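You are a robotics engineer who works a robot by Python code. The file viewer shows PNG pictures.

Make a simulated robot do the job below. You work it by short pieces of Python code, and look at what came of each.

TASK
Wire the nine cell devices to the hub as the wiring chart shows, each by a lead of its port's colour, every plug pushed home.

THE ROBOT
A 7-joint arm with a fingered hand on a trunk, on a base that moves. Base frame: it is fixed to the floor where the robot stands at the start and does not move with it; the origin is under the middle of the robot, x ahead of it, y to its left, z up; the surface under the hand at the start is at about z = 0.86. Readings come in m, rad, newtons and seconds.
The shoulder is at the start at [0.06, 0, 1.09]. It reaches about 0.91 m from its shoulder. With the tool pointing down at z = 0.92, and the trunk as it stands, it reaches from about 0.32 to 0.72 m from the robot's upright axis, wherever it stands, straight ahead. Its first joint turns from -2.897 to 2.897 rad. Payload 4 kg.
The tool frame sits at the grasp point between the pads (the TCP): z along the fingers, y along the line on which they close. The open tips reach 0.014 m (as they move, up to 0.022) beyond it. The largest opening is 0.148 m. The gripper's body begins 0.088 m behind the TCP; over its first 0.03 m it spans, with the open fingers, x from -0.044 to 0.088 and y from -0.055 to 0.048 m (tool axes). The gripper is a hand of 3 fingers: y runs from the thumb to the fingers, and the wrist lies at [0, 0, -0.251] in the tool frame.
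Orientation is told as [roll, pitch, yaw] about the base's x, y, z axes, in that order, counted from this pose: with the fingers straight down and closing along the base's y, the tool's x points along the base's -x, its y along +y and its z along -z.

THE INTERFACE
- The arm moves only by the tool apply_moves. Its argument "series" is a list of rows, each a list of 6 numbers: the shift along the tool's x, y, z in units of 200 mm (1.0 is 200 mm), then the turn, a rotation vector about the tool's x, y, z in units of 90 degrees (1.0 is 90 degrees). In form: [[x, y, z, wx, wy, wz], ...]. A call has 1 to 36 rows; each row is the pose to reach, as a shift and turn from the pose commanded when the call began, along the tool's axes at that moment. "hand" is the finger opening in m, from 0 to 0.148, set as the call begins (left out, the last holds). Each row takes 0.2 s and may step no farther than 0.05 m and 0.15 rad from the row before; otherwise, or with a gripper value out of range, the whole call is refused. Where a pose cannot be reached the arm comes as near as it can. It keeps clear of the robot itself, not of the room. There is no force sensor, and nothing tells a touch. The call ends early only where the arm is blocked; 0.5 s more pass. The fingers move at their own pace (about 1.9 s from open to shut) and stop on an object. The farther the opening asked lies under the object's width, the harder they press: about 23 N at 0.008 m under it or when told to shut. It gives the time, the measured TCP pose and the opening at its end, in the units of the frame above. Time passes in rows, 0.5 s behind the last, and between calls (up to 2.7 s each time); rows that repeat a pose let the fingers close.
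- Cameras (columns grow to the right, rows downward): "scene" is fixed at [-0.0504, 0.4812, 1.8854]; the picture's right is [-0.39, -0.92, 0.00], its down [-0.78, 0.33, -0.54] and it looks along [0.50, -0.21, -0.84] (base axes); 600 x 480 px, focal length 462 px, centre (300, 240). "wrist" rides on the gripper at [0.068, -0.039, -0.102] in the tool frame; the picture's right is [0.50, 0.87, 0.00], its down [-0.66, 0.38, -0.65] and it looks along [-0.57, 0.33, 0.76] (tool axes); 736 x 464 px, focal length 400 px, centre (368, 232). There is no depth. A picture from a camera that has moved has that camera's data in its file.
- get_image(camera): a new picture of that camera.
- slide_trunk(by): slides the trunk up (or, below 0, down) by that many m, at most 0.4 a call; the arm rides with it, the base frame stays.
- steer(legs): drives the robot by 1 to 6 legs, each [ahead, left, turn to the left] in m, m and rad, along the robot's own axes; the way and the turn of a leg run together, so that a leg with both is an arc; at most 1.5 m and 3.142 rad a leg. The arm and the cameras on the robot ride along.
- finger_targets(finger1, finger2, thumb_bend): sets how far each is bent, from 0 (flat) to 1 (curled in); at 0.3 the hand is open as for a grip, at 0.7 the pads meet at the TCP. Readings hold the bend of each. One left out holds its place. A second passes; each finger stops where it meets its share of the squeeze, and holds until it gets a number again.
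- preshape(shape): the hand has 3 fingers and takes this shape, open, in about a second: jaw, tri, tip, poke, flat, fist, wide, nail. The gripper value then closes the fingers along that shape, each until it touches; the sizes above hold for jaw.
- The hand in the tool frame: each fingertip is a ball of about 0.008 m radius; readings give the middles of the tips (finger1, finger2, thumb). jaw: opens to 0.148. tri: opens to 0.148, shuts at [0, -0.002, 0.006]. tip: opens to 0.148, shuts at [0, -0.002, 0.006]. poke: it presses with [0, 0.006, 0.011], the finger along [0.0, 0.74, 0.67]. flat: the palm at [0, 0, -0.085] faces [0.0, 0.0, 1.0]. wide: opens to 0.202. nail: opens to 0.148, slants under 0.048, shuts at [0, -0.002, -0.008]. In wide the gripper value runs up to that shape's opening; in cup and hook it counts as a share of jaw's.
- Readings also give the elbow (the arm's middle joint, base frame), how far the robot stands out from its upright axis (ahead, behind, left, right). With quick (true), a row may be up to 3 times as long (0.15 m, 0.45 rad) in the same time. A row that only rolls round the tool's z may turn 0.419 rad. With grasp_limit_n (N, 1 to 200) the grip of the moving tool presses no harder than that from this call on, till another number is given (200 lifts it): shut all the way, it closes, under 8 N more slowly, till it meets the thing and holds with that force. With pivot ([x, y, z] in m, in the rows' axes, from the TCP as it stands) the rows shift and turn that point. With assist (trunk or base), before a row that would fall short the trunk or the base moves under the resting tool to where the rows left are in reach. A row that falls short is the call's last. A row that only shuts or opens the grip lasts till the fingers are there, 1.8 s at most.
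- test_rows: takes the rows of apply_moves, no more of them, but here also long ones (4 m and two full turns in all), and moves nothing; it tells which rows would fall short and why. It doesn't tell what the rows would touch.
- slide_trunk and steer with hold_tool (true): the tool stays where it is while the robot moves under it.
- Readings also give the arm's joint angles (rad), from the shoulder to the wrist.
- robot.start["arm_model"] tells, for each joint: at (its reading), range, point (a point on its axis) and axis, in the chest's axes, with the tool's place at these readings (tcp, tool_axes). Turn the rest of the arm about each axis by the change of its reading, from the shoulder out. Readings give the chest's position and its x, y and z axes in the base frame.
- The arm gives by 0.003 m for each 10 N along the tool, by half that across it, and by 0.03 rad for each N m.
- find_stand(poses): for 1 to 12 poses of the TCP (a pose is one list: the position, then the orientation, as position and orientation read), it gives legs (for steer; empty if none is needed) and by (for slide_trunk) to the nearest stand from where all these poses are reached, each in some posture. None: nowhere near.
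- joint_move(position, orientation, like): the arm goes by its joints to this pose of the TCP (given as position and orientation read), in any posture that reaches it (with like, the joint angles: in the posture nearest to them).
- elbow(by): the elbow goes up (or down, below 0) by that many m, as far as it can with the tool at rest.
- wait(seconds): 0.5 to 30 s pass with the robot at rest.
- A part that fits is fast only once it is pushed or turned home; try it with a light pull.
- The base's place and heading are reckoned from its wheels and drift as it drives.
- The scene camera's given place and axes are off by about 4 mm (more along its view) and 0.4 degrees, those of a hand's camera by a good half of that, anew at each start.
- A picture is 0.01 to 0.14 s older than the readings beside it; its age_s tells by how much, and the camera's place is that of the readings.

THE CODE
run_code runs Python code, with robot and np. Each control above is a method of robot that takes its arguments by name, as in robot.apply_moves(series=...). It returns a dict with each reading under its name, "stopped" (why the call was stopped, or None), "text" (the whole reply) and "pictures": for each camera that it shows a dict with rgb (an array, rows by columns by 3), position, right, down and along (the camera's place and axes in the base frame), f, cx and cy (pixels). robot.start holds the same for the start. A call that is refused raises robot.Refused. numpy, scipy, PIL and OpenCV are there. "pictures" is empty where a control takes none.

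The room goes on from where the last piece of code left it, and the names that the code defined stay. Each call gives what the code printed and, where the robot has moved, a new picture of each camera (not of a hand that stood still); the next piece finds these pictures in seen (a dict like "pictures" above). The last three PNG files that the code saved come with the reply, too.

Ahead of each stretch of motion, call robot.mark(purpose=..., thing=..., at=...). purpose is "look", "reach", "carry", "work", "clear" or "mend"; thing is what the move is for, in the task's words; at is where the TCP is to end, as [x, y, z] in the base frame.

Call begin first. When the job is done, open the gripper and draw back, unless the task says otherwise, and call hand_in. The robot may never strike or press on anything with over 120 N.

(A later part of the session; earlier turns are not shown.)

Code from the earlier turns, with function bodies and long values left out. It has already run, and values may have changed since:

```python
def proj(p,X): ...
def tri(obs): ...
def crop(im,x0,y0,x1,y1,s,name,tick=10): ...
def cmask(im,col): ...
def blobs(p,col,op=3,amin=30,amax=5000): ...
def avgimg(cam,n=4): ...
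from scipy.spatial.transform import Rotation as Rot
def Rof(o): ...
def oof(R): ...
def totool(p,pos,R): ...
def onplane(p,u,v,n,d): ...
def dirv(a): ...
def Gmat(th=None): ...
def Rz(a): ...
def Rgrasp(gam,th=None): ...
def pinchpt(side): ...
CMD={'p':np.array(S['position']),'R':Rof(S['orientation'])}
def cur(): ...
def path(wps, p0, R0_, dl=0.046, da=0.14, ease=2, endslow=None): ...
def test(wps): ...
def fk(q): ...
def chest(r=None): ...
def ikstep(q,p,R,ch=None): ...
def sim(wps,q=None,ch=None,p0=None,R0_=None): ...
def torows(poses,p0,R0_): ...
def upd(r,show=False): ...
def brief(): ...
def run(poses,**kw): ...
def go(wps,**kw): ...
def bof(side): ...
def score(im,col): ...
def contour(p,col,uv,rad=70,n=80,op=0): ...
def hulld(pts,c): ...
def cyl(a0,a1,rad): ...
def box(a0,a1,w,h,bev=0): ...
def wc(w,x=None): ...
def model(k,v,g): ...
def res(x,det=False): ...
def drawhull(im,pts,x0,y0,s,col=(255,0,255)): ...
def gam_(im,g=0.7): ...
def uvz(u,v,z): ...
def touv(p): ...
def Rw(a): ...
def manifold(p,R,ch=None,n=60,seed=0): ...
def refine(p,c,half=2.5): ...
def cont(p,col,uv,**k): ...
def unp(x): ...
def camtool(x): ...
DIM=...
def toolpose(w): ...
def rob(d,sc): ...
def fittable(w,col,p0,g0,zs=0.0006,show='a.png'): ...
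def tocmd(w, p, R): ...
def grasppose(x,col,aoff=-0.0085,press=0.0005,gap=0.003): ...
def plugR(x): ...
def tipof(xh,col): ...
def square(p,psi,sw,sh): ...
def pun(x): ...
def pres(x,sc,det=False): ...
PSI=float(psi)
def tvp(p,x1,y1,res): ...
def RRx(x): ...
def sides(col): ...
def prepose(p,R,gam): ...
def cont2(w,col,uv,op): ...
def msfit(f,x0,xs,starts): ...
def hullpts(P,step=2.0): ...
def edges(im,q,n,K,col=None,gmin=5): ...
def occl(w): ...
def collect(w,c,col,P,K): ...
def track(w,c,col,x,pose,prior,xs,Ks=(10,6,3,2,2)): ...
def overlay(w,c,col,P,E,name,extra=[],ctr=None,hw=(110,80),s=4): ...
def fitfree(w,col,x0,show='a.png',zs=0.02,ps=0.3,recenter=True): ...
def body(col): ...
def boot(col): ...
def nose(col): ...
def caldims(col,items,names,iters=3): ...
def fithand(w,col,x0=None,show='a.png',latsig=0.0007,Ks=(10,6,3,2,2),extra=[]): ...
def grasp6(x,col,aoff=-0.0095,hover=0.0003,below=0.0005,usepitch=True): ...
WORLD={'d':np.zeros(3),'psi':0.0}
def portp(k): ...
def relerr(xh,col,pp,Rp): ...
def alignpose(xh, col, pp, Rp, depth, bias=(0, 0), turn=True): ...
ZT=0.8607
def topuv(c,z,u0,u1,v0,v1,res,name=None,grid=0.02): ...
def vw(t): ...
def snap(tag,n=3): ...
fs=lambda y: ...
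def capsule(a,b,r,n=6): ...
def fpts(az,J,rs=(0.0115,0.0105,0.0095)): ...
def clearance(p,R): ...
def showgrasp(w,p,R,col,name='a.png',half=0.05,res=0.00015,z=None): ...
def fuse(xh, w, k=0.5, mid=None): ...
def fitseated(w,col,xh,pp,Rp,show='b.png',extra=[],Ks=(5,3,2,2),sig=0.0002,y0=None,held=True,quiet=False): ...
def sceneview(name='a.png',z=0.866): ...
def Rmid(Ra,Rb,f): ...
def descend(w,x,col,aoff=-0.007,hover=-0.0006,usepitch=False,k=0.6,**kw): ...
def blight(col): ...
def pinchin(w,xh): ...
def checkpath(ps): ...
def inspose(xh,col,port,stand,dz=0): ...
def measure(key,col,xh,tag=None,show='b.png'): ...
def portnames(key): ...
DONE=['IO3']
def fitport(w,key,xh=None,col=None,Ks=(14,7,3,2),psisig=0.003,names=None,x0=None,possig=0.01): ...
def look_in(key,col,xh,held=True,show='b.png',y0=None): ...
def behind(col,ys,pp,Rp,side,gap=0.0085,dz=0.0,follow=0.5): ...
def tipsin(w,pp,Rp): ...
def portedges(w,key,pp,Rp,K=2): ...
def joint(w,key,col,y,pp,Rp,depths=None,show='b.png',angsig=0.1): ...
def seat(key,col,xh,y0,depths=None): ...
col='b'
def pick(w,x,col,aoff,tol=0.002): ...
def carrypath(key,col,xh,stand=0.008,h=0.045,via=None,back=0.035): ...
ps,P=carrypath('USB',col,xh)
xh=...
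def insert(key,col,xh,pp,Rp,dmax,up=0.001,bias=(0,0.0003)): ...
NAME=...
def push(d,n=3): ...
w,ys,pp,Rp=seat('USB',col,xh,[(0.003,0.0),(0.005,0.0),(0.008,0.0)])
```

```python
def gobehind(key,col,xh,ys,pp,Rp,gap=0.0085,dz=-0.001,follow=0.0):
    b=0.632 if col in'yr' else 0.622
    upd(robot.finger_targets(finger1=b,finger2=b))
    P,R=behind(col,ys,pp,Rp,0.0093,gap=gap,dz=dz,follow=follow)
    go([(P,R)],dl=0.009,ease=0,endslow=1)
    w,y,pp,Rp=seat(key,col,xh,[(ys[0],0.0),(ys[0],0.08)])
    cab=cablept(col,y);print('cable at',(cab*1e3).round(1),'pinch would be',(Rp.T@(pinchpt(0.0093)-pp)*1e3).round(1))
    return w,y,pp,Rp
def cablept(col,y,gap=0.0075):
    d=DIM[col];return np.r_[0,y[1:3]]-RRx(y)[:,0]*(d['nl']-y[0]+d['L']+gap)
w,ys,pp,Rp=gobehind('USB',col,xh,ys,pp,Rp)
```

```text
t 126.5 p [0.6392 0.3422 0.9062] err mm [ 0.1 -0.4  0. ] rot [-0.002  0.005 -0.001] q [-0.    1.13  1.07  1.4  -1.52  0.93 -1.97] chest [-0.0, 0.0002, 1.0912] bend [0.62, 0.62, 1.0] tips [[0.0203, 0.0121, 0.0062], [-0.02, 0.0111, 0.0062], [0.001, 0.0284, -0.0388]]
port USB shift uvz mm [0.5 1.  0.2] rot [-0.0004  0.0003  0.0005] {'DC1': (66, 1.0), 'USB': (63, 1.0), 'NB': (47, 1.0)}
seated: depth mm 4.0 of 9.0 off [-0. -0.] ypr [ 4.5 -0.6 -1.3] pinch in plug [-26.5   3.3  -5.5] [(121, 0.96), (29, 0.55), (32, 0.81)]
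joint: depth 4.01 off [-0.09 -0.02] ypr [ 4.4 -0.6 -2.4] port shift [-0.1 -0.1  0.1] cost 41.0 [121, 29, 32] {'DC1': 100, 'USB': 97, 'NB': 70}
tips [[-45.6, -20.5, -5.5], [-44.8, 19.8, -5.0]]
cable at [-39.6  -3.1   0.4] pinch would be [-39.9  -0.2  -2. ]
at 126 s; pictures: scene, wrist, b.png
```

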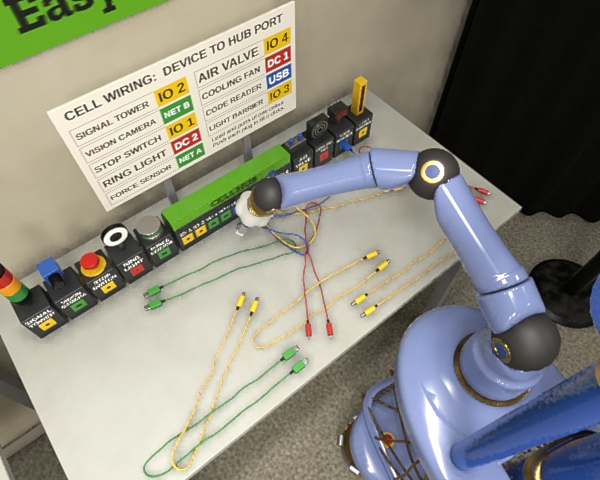

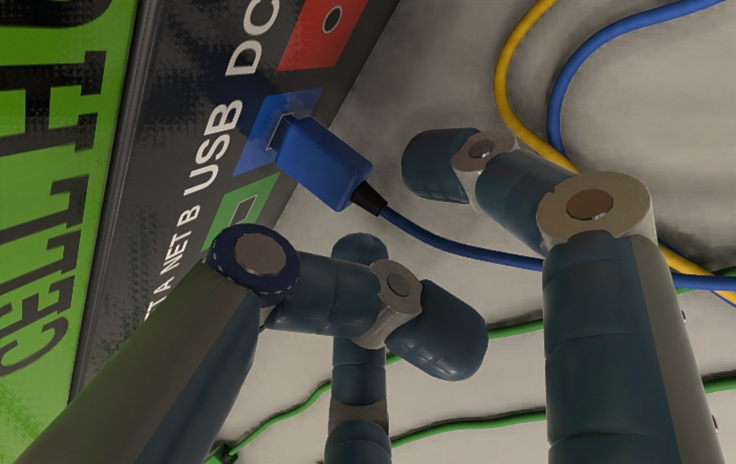

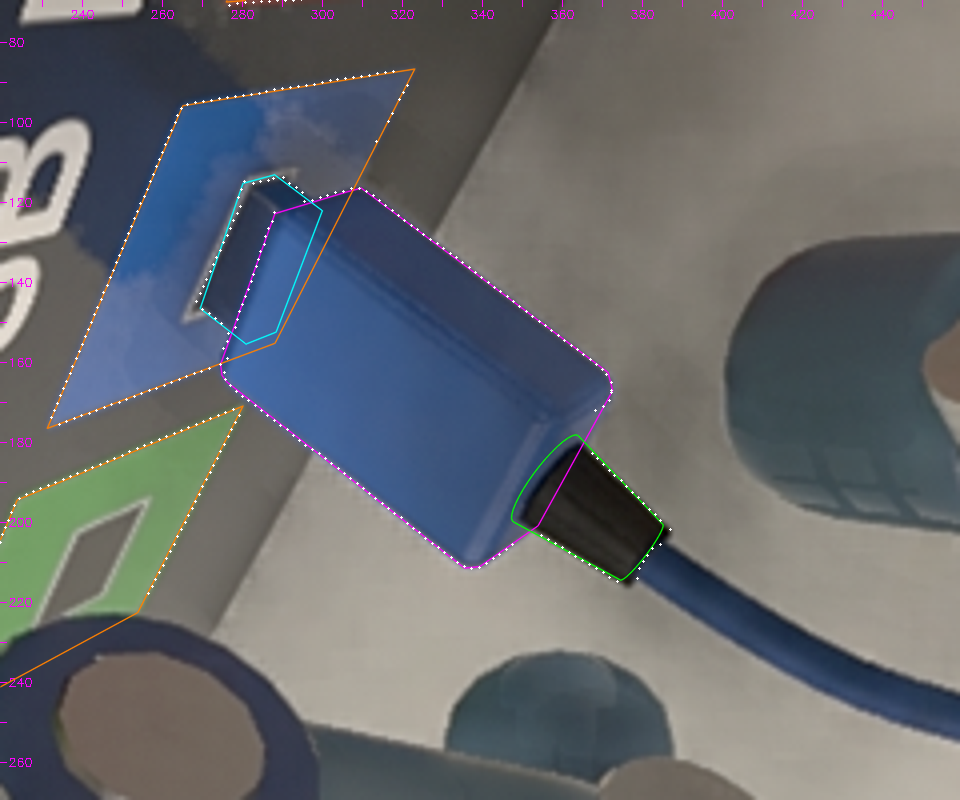

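```python
upd(robot.finger_targets(finger1=0.695,finger2=0.695));brief()
w,ys,pp,Rp=seat('USB',col,xh,[(ys[0],0.0),(ys[0],-0.08)]);print(cablept(col,ys)*1e3)
```

```text
t 127.7 p [0.6402 0.3409 0.9062] err mm [ 1.1 -1.7  0. ] rot [-0.004  0.005 -0.002] q [-0.    1.13  1.07  1.4  -1.52  0.94 -1.97] chest [-0.0003, -0.0, 1.0912] bend [0.69, 0.68, 1.0] tips [[0.0087, 0.0054, 0.0068], [-0.0093, 0.0037, 0.0068], [0.0, 0.0284, -0.04]]
port USB shift uvz mm [-0.6  1.1  1.2] rot [-0.0005  0.0005  0.0011] {'DC1': (65, 1.0), 'USB': (62, 0.97), 'NB': (48, 1.0)}
seated: depth mm 3.9 of 9.0 off [0. 0.] ypr [-0.6 -1.7 -0.1] pinch in plug [-21.3  -0.6  -3.2] [(105, 0.9), (30, 0.9), (15, 0.73)]
joint: depth 4.00 off [0.05 0.03] ypr [-0.8 -1.2 -0.6] port shift [-0.1 -0.1  0.2] cost 40.3 [104, 30, 15] {'DC1': 98, 'USB': 93, 'NB': 70}
tips [[-40.7, -9.0, -2.6], [-39.2, 9.0, -1.8]]
[-39.7445   0.6232   0.8885]
at 128 s; pictures: scene, wrist, b.png
```

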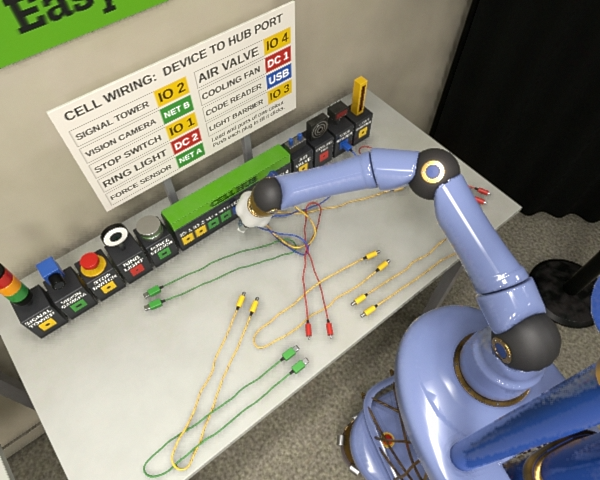

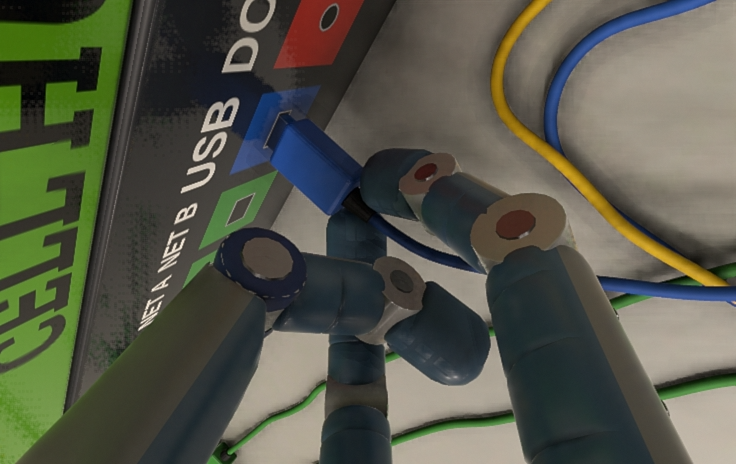

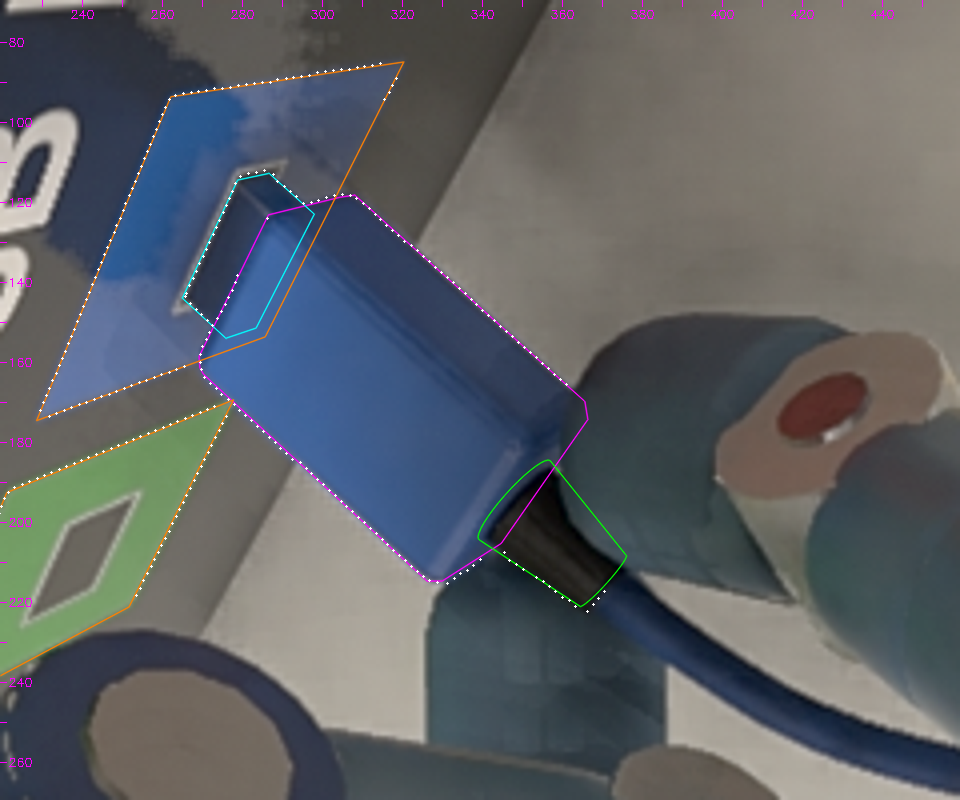

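```python
robot.mark(purpose='work',thing='blue plug into hub port USB',at=list(map(float,CMD['p']+CMD['R']@Rp@[0.013,0,0.002])))
push([0.013,0,0.002],6)
w,ys,pp,Rp=seat('USB',col,xh,[(0.005,0.0),(0.009,0.0)])
```

```text
t 129.4 p [0.6443 0.3434 0.9068] err mm [-7.3 -2.6 -1.5] rot [-0.009  0.012  0.001] q [-0.02  1.14  1.07  1.34 -1.5   0.95 -2.02] chest [-0.0017, 0.0, 1.0914] bend [0.69, 0.67, 1.0] tips [[0.0063, 0.0063, 0.0062], [-0.0118, 0.0046, 0.0069], [0.0002, 0.0279, -0.0405]]
port USB shift uvz mm [-0.3  1.3  1.6] rot [-0.0004  0.0006  0.0007] {'DC1': (72, 1.0), 'USB': (73, 0.97), 'NB': (40, 1.0)}
seated: depth mm 8.0 of 9.0 off [0.1 0. ] ypr [-3.8 -3.5  1.7] pinch in plug [-19.8   0.6  -3.1] [(92, 0.86), 0, (14, 0.64)]
joint: depth 8.13 off [0.12 0.11] ypr [-3.6 -2.7  4.1] port shift [-0.1 -0.   0.2] cost 30.9 [93, 0, 14] {'DC1': 108, 'USB': 58, 'NB': 56}
tips [[-35.2, -6.1, -1.2], [-33.5, 12.1, -1.0]]
at 129 s; pictures: scene, wrist, b.png
```

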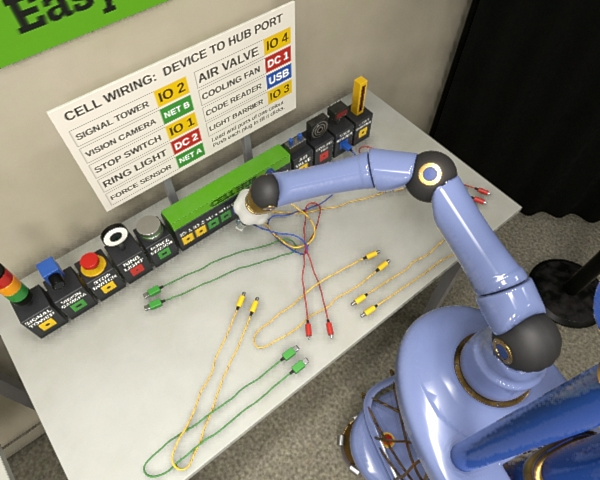

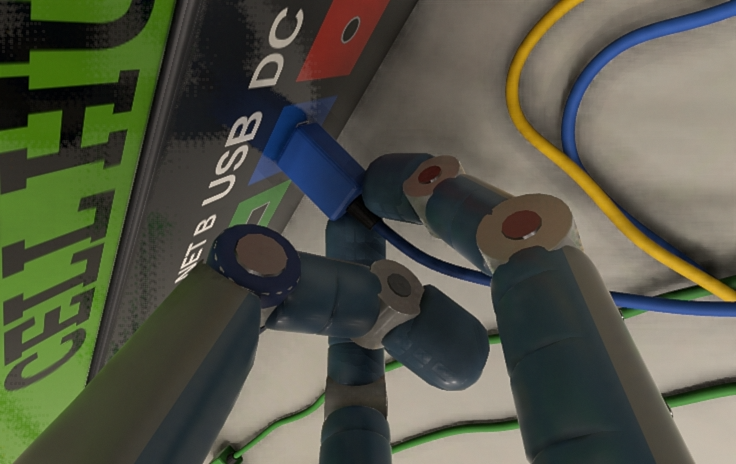

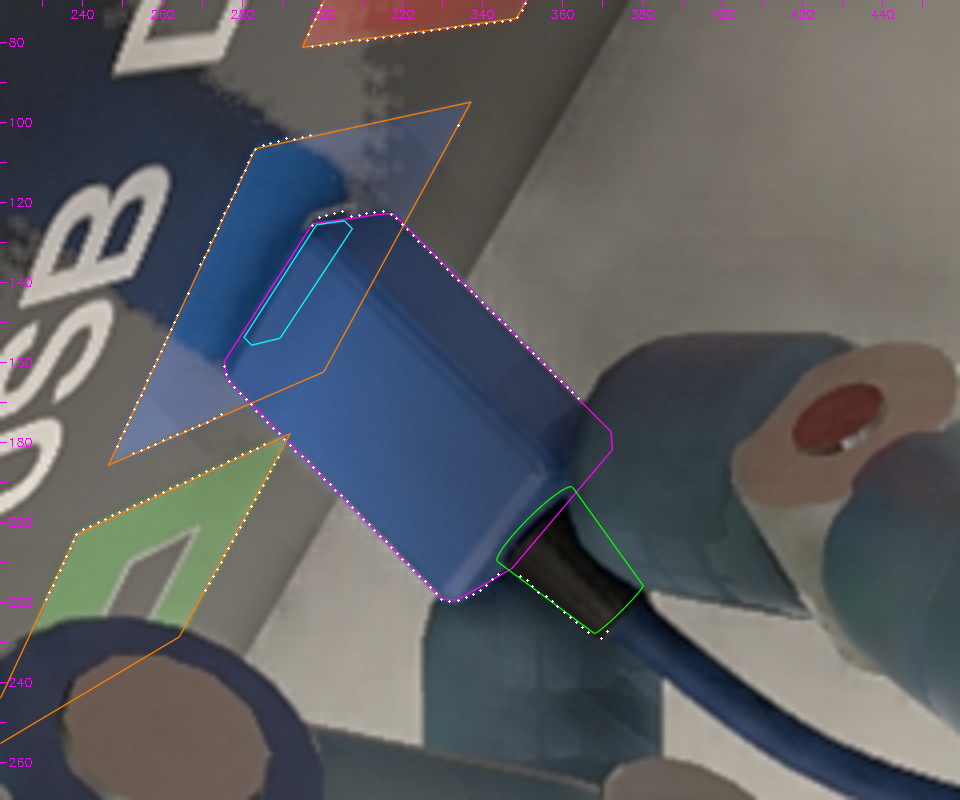

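```python
push([0.0,-0.004,-0.001],2)
w,ys,pp,Rp=seat('USB',col,xh,[(0.009,0.0)])
```

```text
t 130.3 p [0.6482 0.345  0.9073] err mm [-4.5  2.9  0. ] rot [-0.     0.01   0.003] q [-0.02  1.15  1.07  1.34 -1.5   0.94 -2.03] chest [-0.0008, 0.0003, 1.0911] bend [0.67, 0.67, 1.0] tips [[0.0101, 0.0098, 0.0056], [-0.009, 0.0098, 0.0062], [-0.0002, 0.028, -0.0404]]
port USB shift uvz mm [-1.5  1.9  0.8] rot [-0.0003  0.0005  0.0003] {'DC1': (80, 1.0), 'USB': (73, 0.95), 'NB': (34, 1.0)}
seated: depth mm 8.6 of 9.0 off [0. 0.] ypr [ 0.6  0.1 -0.1] pinch in plug [-20.1  -0.4  -2.4] [(85, 0.96), 0, (14, 0.43)]
joint: depth 8.60 off [0.02 0.02] ypr [ 0.8 -0.1 -1.4] port shift [-0.  -0.   0.1] cost 19.5 [85, 0, 13] {'DC1': 120, 'USB': 103, 'NB': 49}
tips [[-34.2, -10.3, -2.3], [-34.0, 8.8, -2.8]]
at 130 s; pictures: scene, wrist, b.png
```

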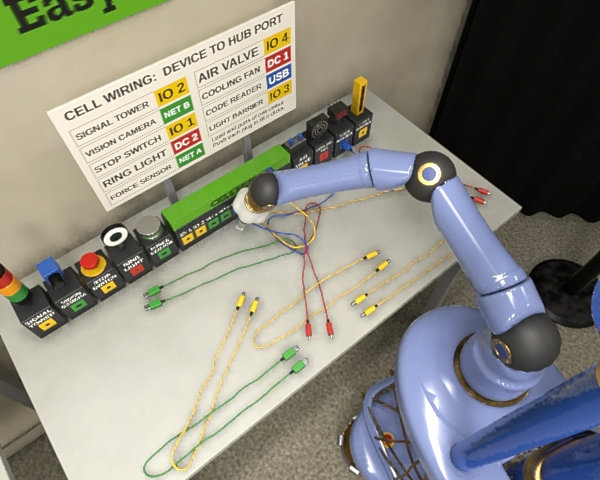

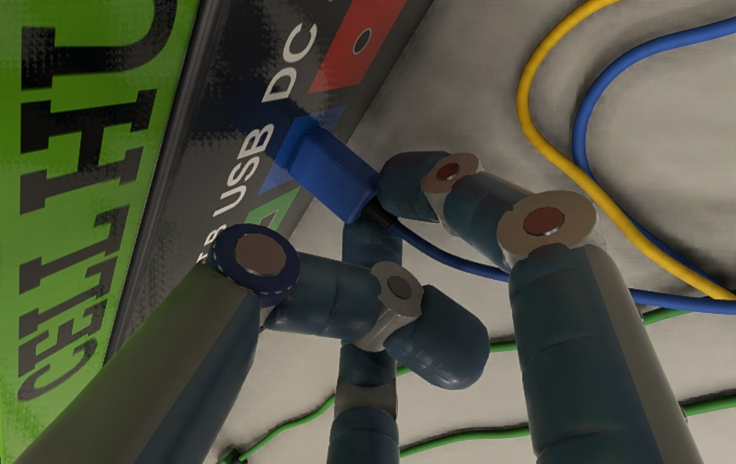

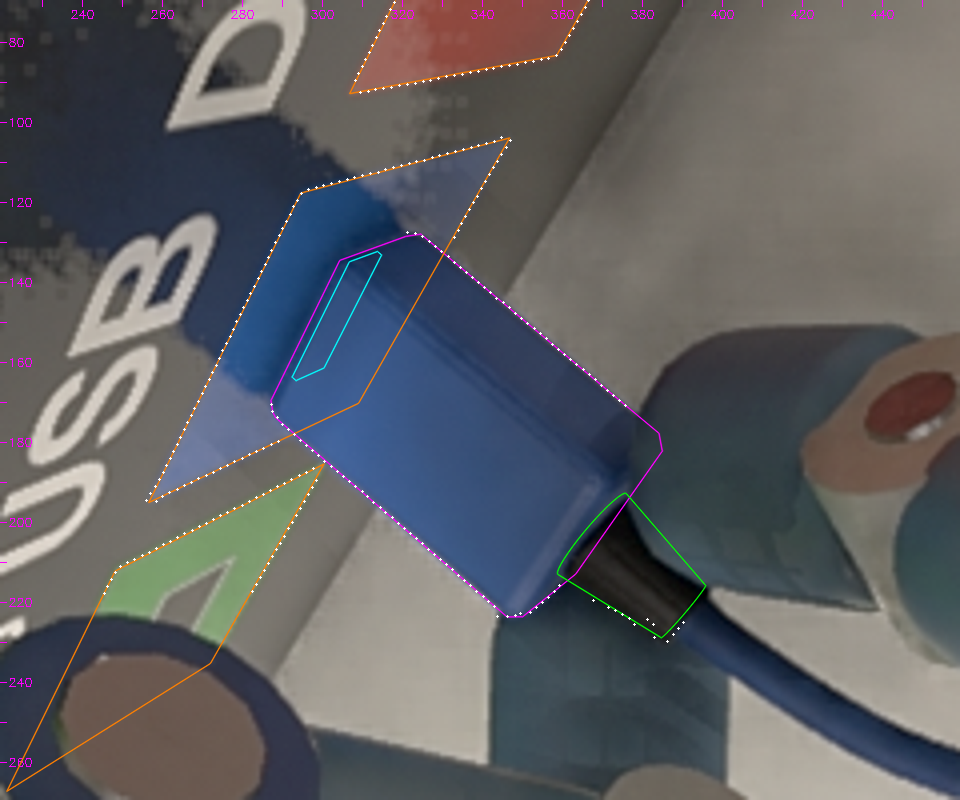

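```python
def letgo(key,col,xh,back=0.009):
    robot.mark(purpose='clear',thing='plug in '+NAME[key],at=list(map(float,CMD['p']+CMD['R']@Rp@[-back,0,0])))
    push([-back,0,-0.0005],2)
    b=0.622
    upd(robot.finger_targets(finger1=b,finger2=b));brief()
    return seat(key,col,xh,[(DIM[col]['nl']-0.0003,0.0)])
w,ys,pp,Rp=letgo('USB',col,xh)
sc=sceneview('c.png')
```

```text
t 131.2 p [0.6415 0.3411 0.9048] err mm [-2.5  1.3 -1.9] rot [-0.004  0.008  0.003] q [-0.01  1.13  1.06  1.38 -1.51  0.93 -2.  ] chest [-0.0004, 0.0003, 1.091] bend [0.7, 0.7, 1.0] tips [[0.0092, 0.0009, 0.0047], [-0.0095, 0.001, 0.0051], [-0.0002, 0.0277, -0.0392]]
t 132.5 p [0.6451 0.3394 0.9058] err mm [ 1.1 -0.4 -0.9] rot [-0.003  0.005 -0.002] q [-0.01  1.13  1.06  1.37 -1.51  0.93 -2.  ] chest [-0.0014, -0.0007, 1.0909] bend [0.62, 0.62, 1.0] tips [[0.0193, 0.0107, 0.0059], [-0.0197, 0.0105, 0.0057], [-0.0002, 0.0277, -0.0392]]
port USB shift uvz mm [-0.   0.3  1.1] rot [-0.0005  0.0004  0.0017] {'DC1': (83, 1.0), 'USB': (55, 1.0), 'NB': (33, 1.0)}
seated: depth mm 8.3 of 9.0 off [-0.  0.] ypr [ 2.8 -1.  -0.5] pinch in plug [-25.1  -1.7  -5.3] [(96, 0.99), 0, (34, 0.85)]
joint: depth 8.35 off [-0.02  0.01] ypr [ 2.7 -0.8 -1.2] port shift [-0.1 -0.1  0.2] cost 24.5 [95, 0, 34] {'DC1': 124, 'USB': 81, 'NB': 49}
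tips [[-39.4, -23.1, -4.9], [-39.4, 15.9, -4.6]]
at 132 s; pictures: scene, wrist, b.png, c.png
```

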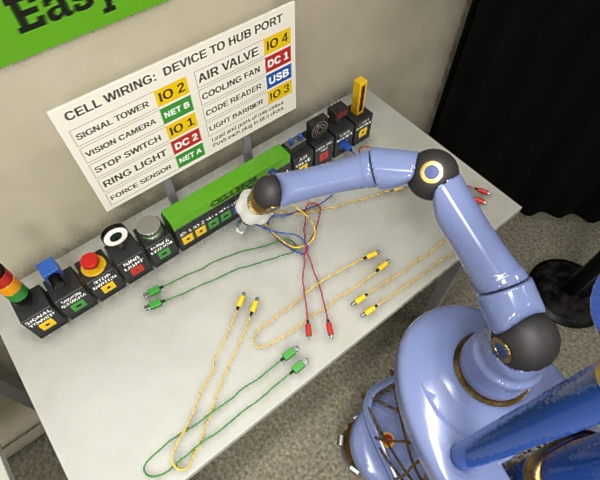

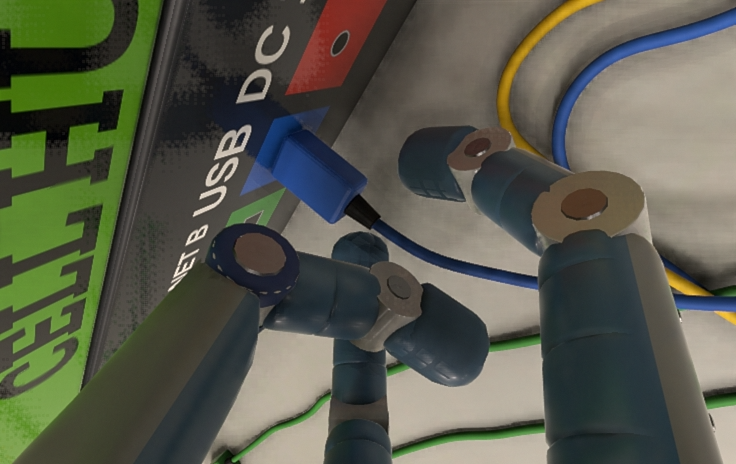

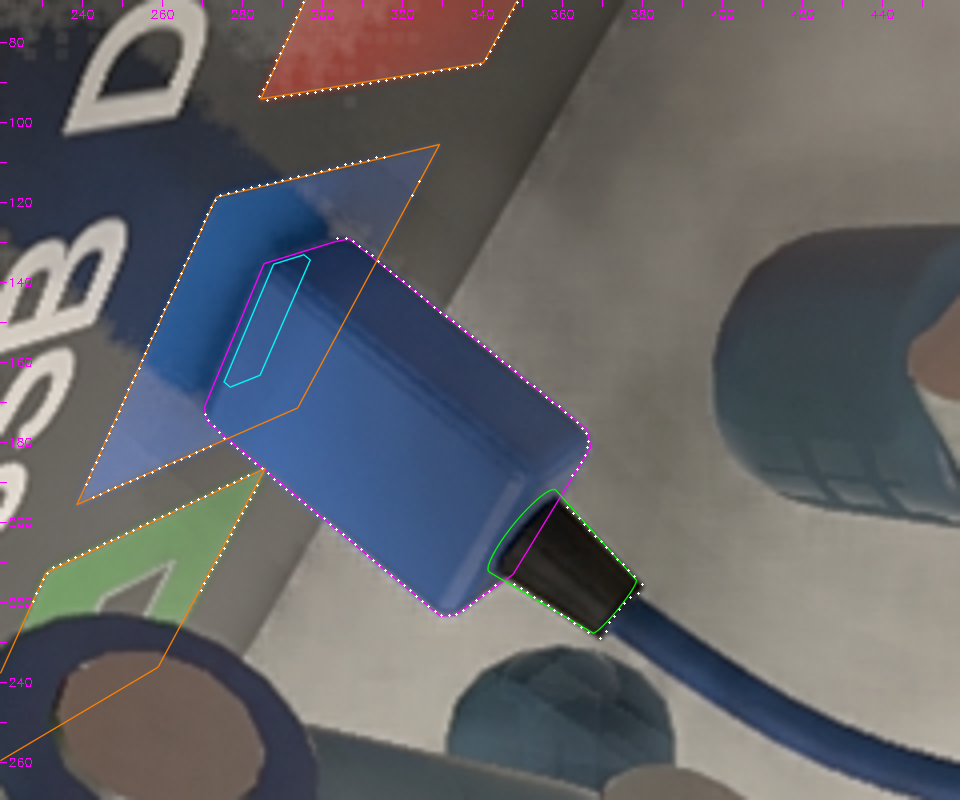

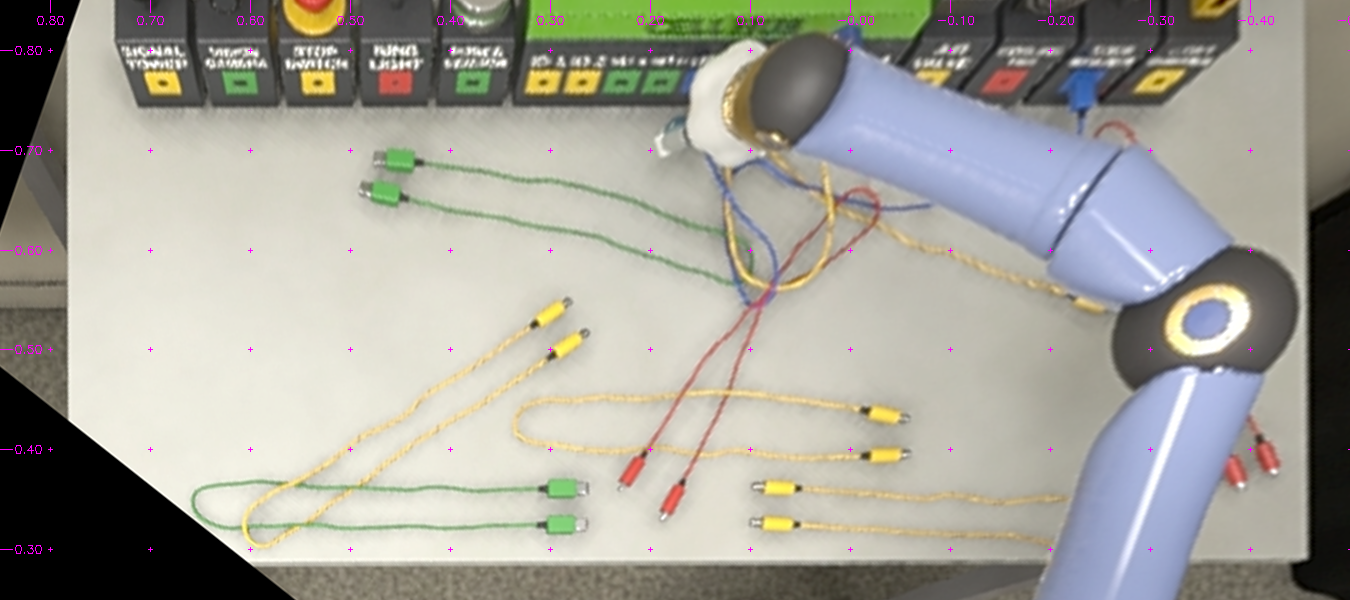

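```python
DONE.append('USB')
def reach(x0,col,aoff,thing,h=0.945,via=None,lift=True):
    p,R=grasp6(x0,col,aoff=aoff,hover=-0.0006,usepitch=False);pre=prepose(p,R,x0[3])
    U=dirv(PSI+WORLD['psi']);p0,R0=CMD['p'],CMD['R']
    w1=(p0-0.018*U+[0,0,0.022],R0)
    m=(w1[0]+pre[0])/2;m[2]=h
    mids=via or [(m,0.5)]
    ps=path(([w1] if lift else [])+[(m,f if np.ndim(f) else Rmid(R0,R,f)) for m,f in mids]+[pre],p0,R0)
    if checkpath(ps):
        robot.mark(purpose='reach',thing=thing,at=list(map(float,p)))
        run(ps);w=snap('pre');x=fitfree(w,col,x0,zs=0.001,ps=0.02)
        p,R=grasp6(x,col,aoff=aoff,hover=-0.0006,usepitch=False);showgrasp(w,p,R,col,'b.png')
        return w,x
col='y';x0=np.r_[0.5898,-0.0876,ZT+0.0069,-1.648,0,0]
w,x=reach(x0,col,-0.0095,'free plug of the first yellow lead')
```

```text
rows 17 min clearance 31.2 every row is in reach
t 136.4 p [ 0.5917 -0.0554  0.9091] err mm [-0.5  0.7  1.6] rot [-0.002  0.002 -0.004] q [ 0.35  0.97  0.8   1.42 -1.15  1.42 -0.76] chest [-0.0014, -0.0007, 1.0908] bend [0.62, 0.62, 1.0] tips [[0.0199, 0.0125, 0.0057], [-0.02, 0.0119, 0.0051], [0.0002, 0.0289, -0.0373]]
plug y [ 0.5891 -0.0893  0.8667] above rest mm -0.9 yaw -1.646 pitch,roll deg [-0.2 -0. ] [(94, 1.0), (31, 1.0), (29, 0.86)]
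at 136 s; pictures: scene, wrist, a.png, b.png
```

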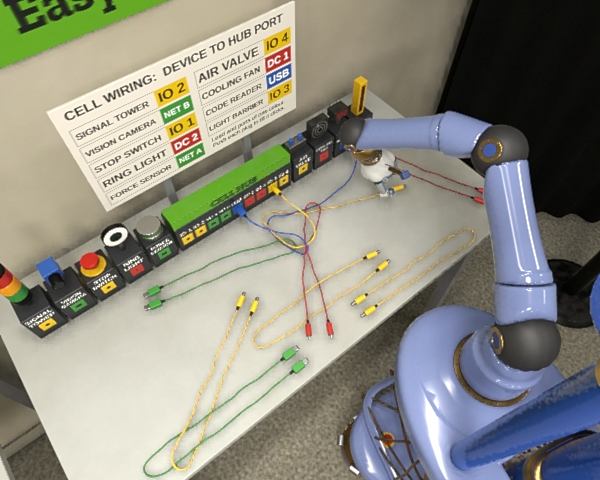

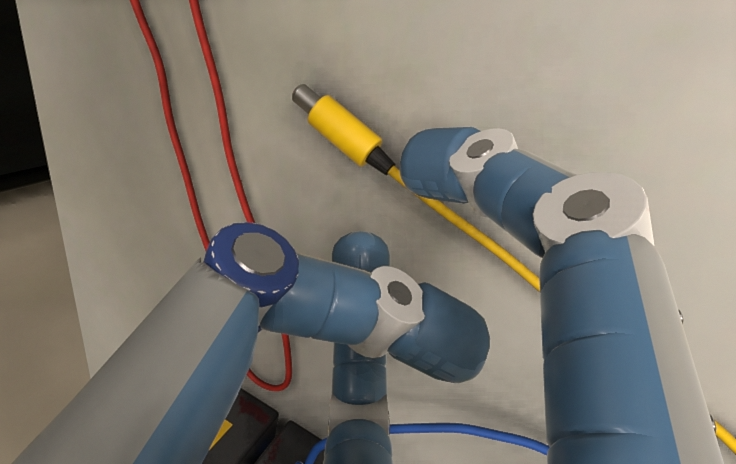

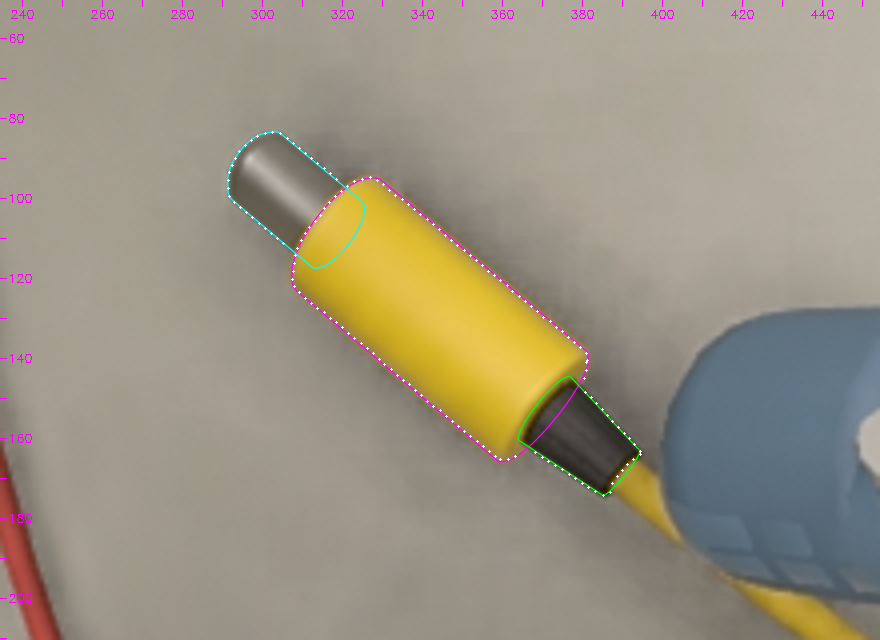

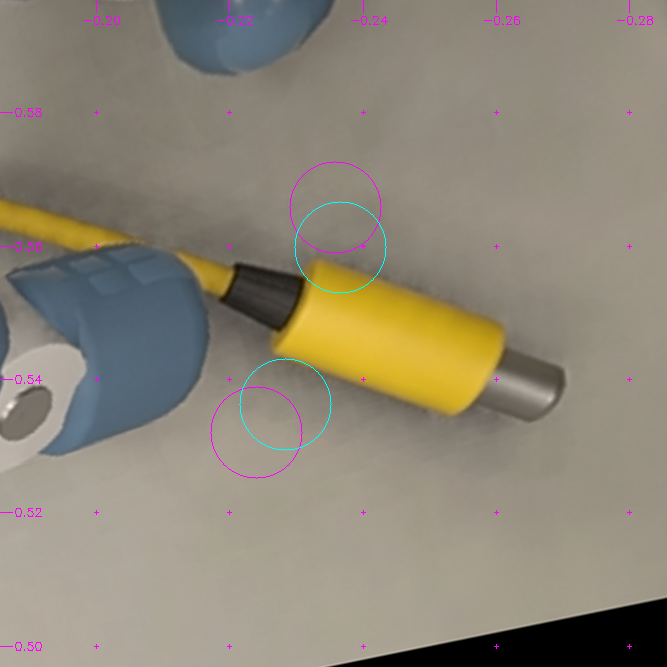

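```python
def pick(w,x,col,aoff,tol=0.002,hover=-0.0009):
    q,xh=descend(w,x,col,aoff,hover=hover);pin=pinchin(q,xh)
    if abs(pin[1])>tol or pin[2]>0.0035 or pin[0]<-0.0155 or pin[0]>-0.006: print('CHECK');return q,xh,False
    b=blight(col);upd(robot.finger_targets(finger1=b,finger2=b));brief();q=snap('light');xh=fithand(q,col,xh,latsig=0.003);pin=pinchin(q,xh)
    if pin[0]<-0.0122 or pin[2]>(0.0026 if col in'yr' else 0.0035): print('CHECK');return q,xh,False
    upd(robot.finger_targets(finger1=0.85,finger2=0.85));brief();q=snap('firm');xh=fithand(q,col,None,latsig=0.003)
    return q,xh,True
q,xh,ok=pick(w,x,col,-0.0095)
```

```text
t 137.8 p [ 0.5915 -0.0833  0.8805] err mm [ 0.2 -0.7  1.3] rot [-0.002  0.002 -0.005] q [ 0.39  1.    0.76  1.45 -1.18  1.35 -0.76] chest [-0.0015, -0.0007, 1.0908] bend [0.62, 0.62, 1.0] tips [[0.0201, 0.0117, 0.006], [-0.0196, 0.0116, 0.0063], [0.0002, 0.0289, -0.0373]]
hand: centre(G) mm [  4.    0.9 -13.6] ypr [ 0.6 -0.5  0. ] pinch in plug mm [-11.1  -1.1   2.3] half gap 19.8 tip(G) [ 29.7   1.2 -13.8] [(111, 1.0), (40, 0.9), (37, 1.0)]
t 138.9 p [ 0.5916 -0.0831  0.8806] err mm [ 0.3 -0.5  1.4] rot [-0.002  0.002 -0.005] q [ 0.39  1.    0.76  1.45 -1.18  1.35 -0.76] chest [-0.0014, -0.0007, 1.0908] bend [0.65, 0.65, 1.0] tips [[0.0129, 0.0076, 0.0083], [-0.0133, 0.0066, 0.0078], [0.0002, 0.0289, -0.0373]]
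hand: centre(G) mm [  4.9  -0.2 -13.5] ypr [ 0.1 -0.4 -0. ] pinch in plug mm [-7.1  0.4  2.9] half gap 13.1 tip(G) [ 30.6  -0.1 -13.7] [(81, 1.0), (40, 0.82), (30, 1.0)]
CHECK
at 139 s; pictures: scene, wrist, a.png
```

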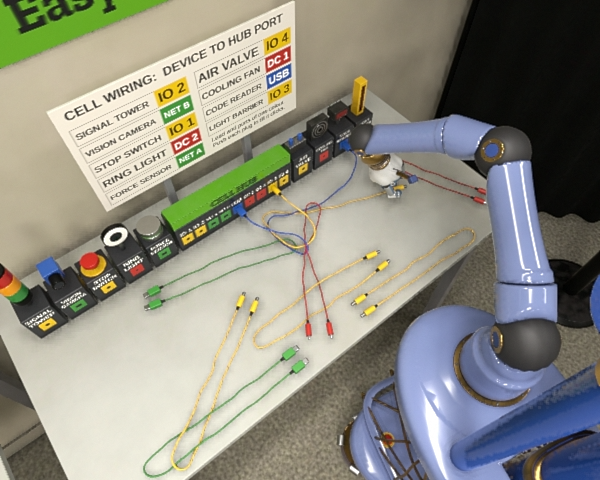

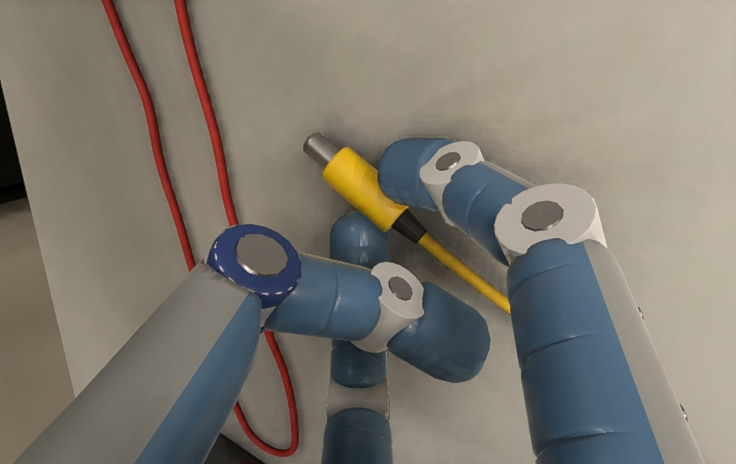

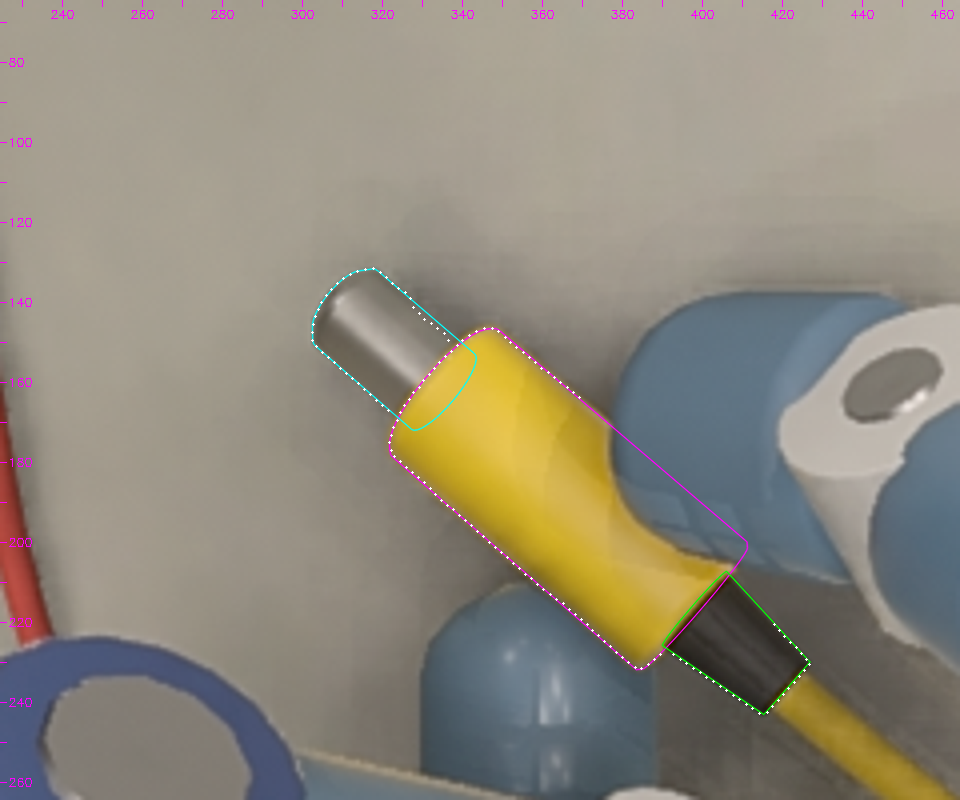

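```python
run([(CMD['p']+[0,0,-0.003],CMD['R'])]);q=snap('light');xh=fithand(q,col,xh,latsig=0.003)
```

```text
t 139.6 p [ 0.5908 -0.0829  0.88  ] err mm [-0.5 -0.3  3.8] rot [-0.001 -0.002 -0.004] q [ 0.39  1.    0.76  1.45 -1.18  1.35 -0.76] chest [-0.0018, -0.0005, 1.0909] bend [0.66, 0.66, 1.0] tips [[0.0125, 0.0066, 0.0075], [-0.0126, 0.0062, 0.0084], [0.0002, 0.0289, -0.0373]]
hand: centre(G) mm [  6.    0.3 -12.5] ypr [ 0.3 -0.5 -0. ] pinch in plug mm [-7.6 -0.2  2.4] half gap 12.6 tip(G) [ 31.7   0.4 -12.7] [(81, 1.0), (40, 0.93), (28, 1.0)]
at 140 s; pictures: scene, wrist, a.png
```

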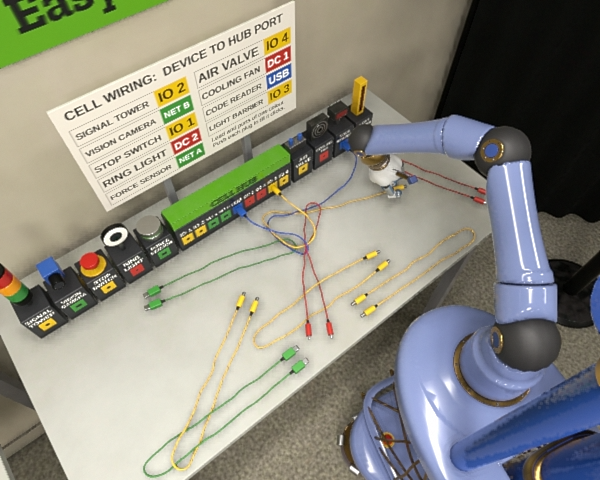

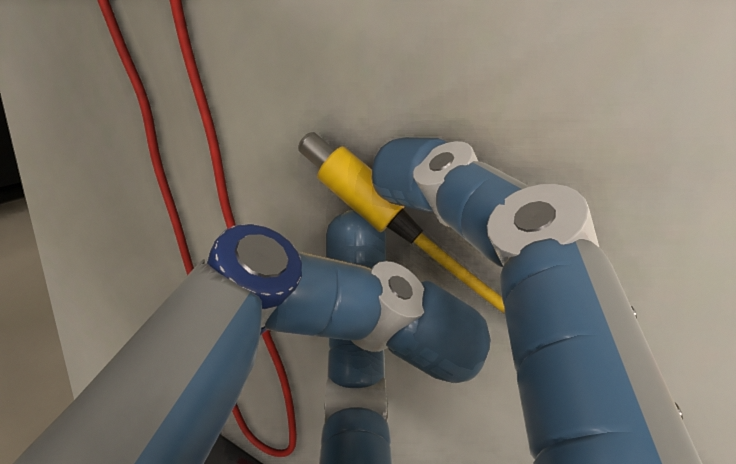

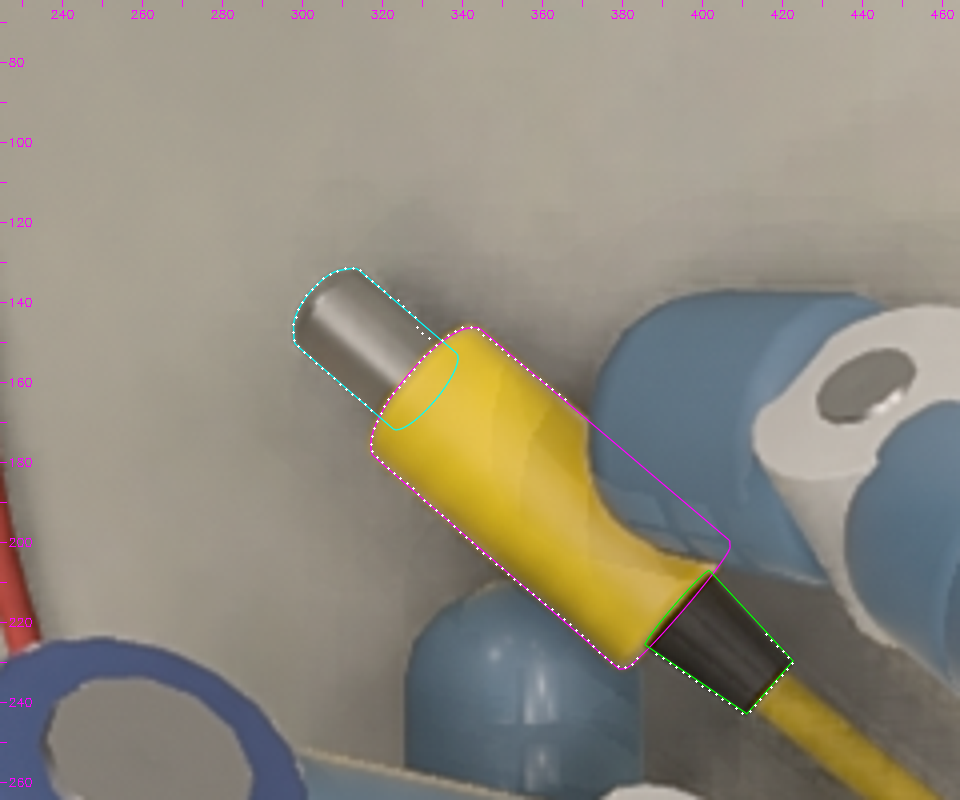

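```python
upd(robot.finger_targets(finger1=0.85,finger2=0.85));brief();q=snap('firm');xh=fithand(q,col,None,latsig=0.003)
```

```text
t 140.5 p [ 0.5907 -0.0835  0.8771] err mm [-0.6 -0.9  0.9] rot [-0.003  0.002 -0.004] q [ 0.39  1.01  0.76  1.45 -1.19  1.35 -0.76] chest [-0.0014, -0.0008, 1.0908] bend [0.68, 0.68, 1.0] tips [[0.012, 0.0023, 0.007], [-0.0129, 0.0017, 0.0057], [0.0002, 0.0289, -0.0373]]
hand: centre(G) mm [ 8.8 -0.  -9.6] ypr [ 0.7  0.9 -0. ] pinch in plug mm [-7.3  0.6  3.2] half gap 12.4 tip(G) [34.5  0.3 -9.2] [(82, 1.0), (40, 0.9), (26, 1.0)]
at 141 s; pictures: scene, wrist, a.png
```

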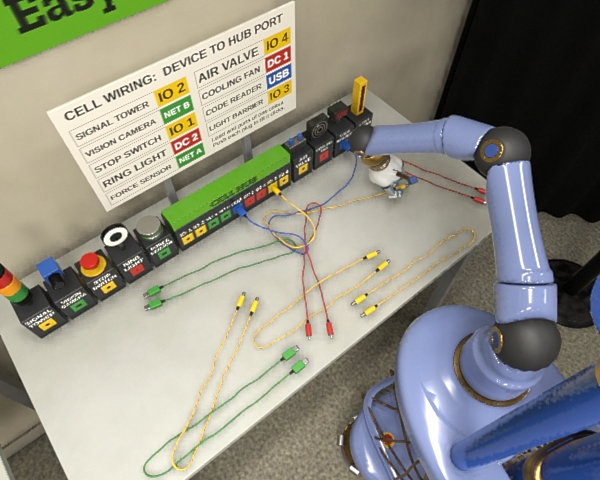

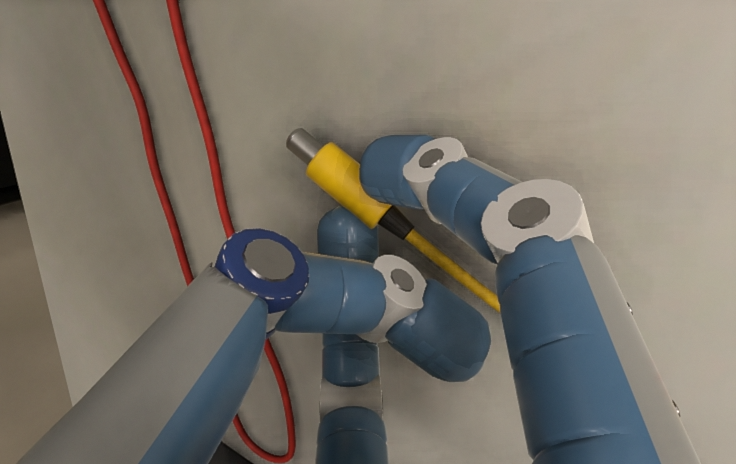

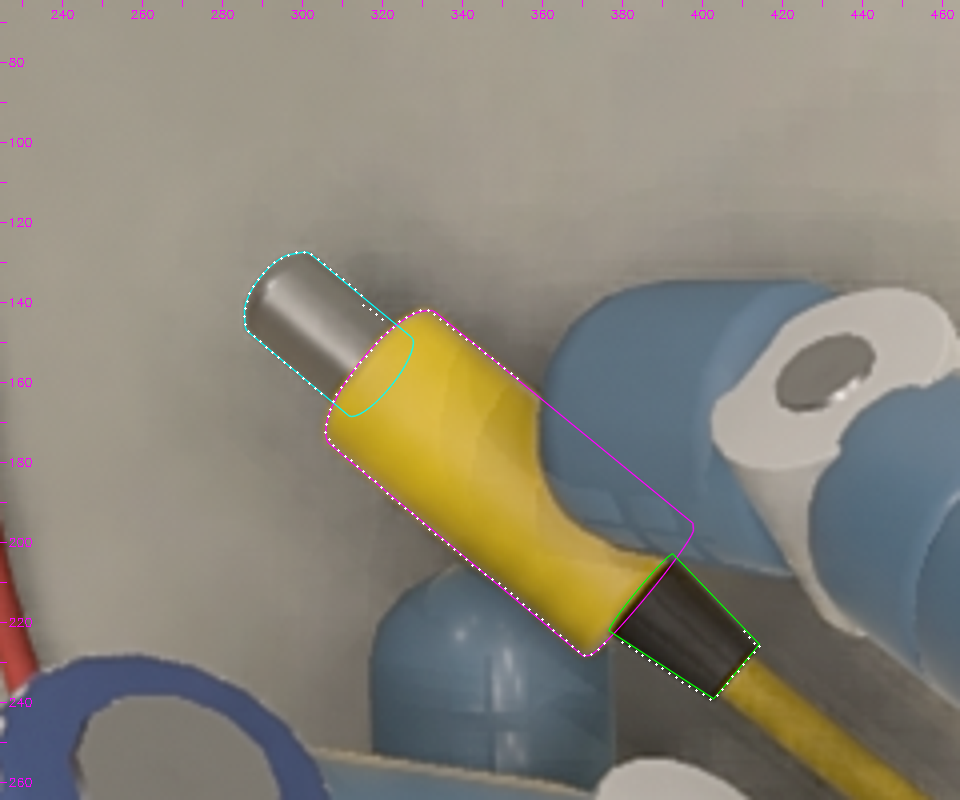

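```python
robot.mark(purpose='mend',thing='grip on the yellow plug',at=list(map(float,CMD['p'])))
upd(robot.finger_targets(finger1=0.637,finger2=0.637));brief();q=snap('open');xh=fithand(q,col,None,latsig=0.003)
b=blight(col);upd(robot.finger_targets(finger1=b,finger2=b));brief();q=snap('light');xh=fithand(q,col,xh,latsig=0.003)
```

```text
t 141.8 p [ 0.5921 -0.0834  0.8787] err mm [ 0.8 -0.8  2.5] rot [-0.003  0.001 -0.004] q [ 0.39  1.    0.76  1.45 -1.19  1.35 -0.76] chest [-0.0016, -0.0007, 1.0908] bend [0.66, 0.65, 1.0] tips [[0.0139, 0.0043, 0.0063], [-0.0164, 0.0046, 0.007], [0.0002, 0.0289, -0.0373]]
hand: centre(G) mm [  7.9  -1.1 -11.7] ypr [-2.8  0.  -0. ] pinch in plug mm [-8.5  2.   3.8] half gap 15.2 tip(G) [ 33.6  -2.4 -11.7] [(81, 0.99), (41, 0.8), (29, 0.31)]
t 144.0 p [ 0.5906 -0.0823  0.8789] err mm [-0.7  0.3  2.7] rot [ 0.001  0.002 -0.004] q [ 0.39  1.    0.76  1.45 -1.18  1.35 -0.76] chest [-0.0015, -0.0005, 1.0907] bend [0.64, 0.68, 1.0] tips [[0.0182, 0.0056, 0.0057], [-0.0089, 0.0057, 0.0055], [0.0001, 0.028, -0.0392]]
hand: centre(G) mm [  7.3   4.1 -10.2] ypr [-1.7 -0.9  0. ] pinch in plug mm [-9.1 -9.   2.4] half gap 13.5 tip(G) [ 32.9   3.3 -10.6] [(80, 0.97), (40, 0.9), (24, 1.0)]
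at 145 s; pictures: scene, wrist, a.png
```

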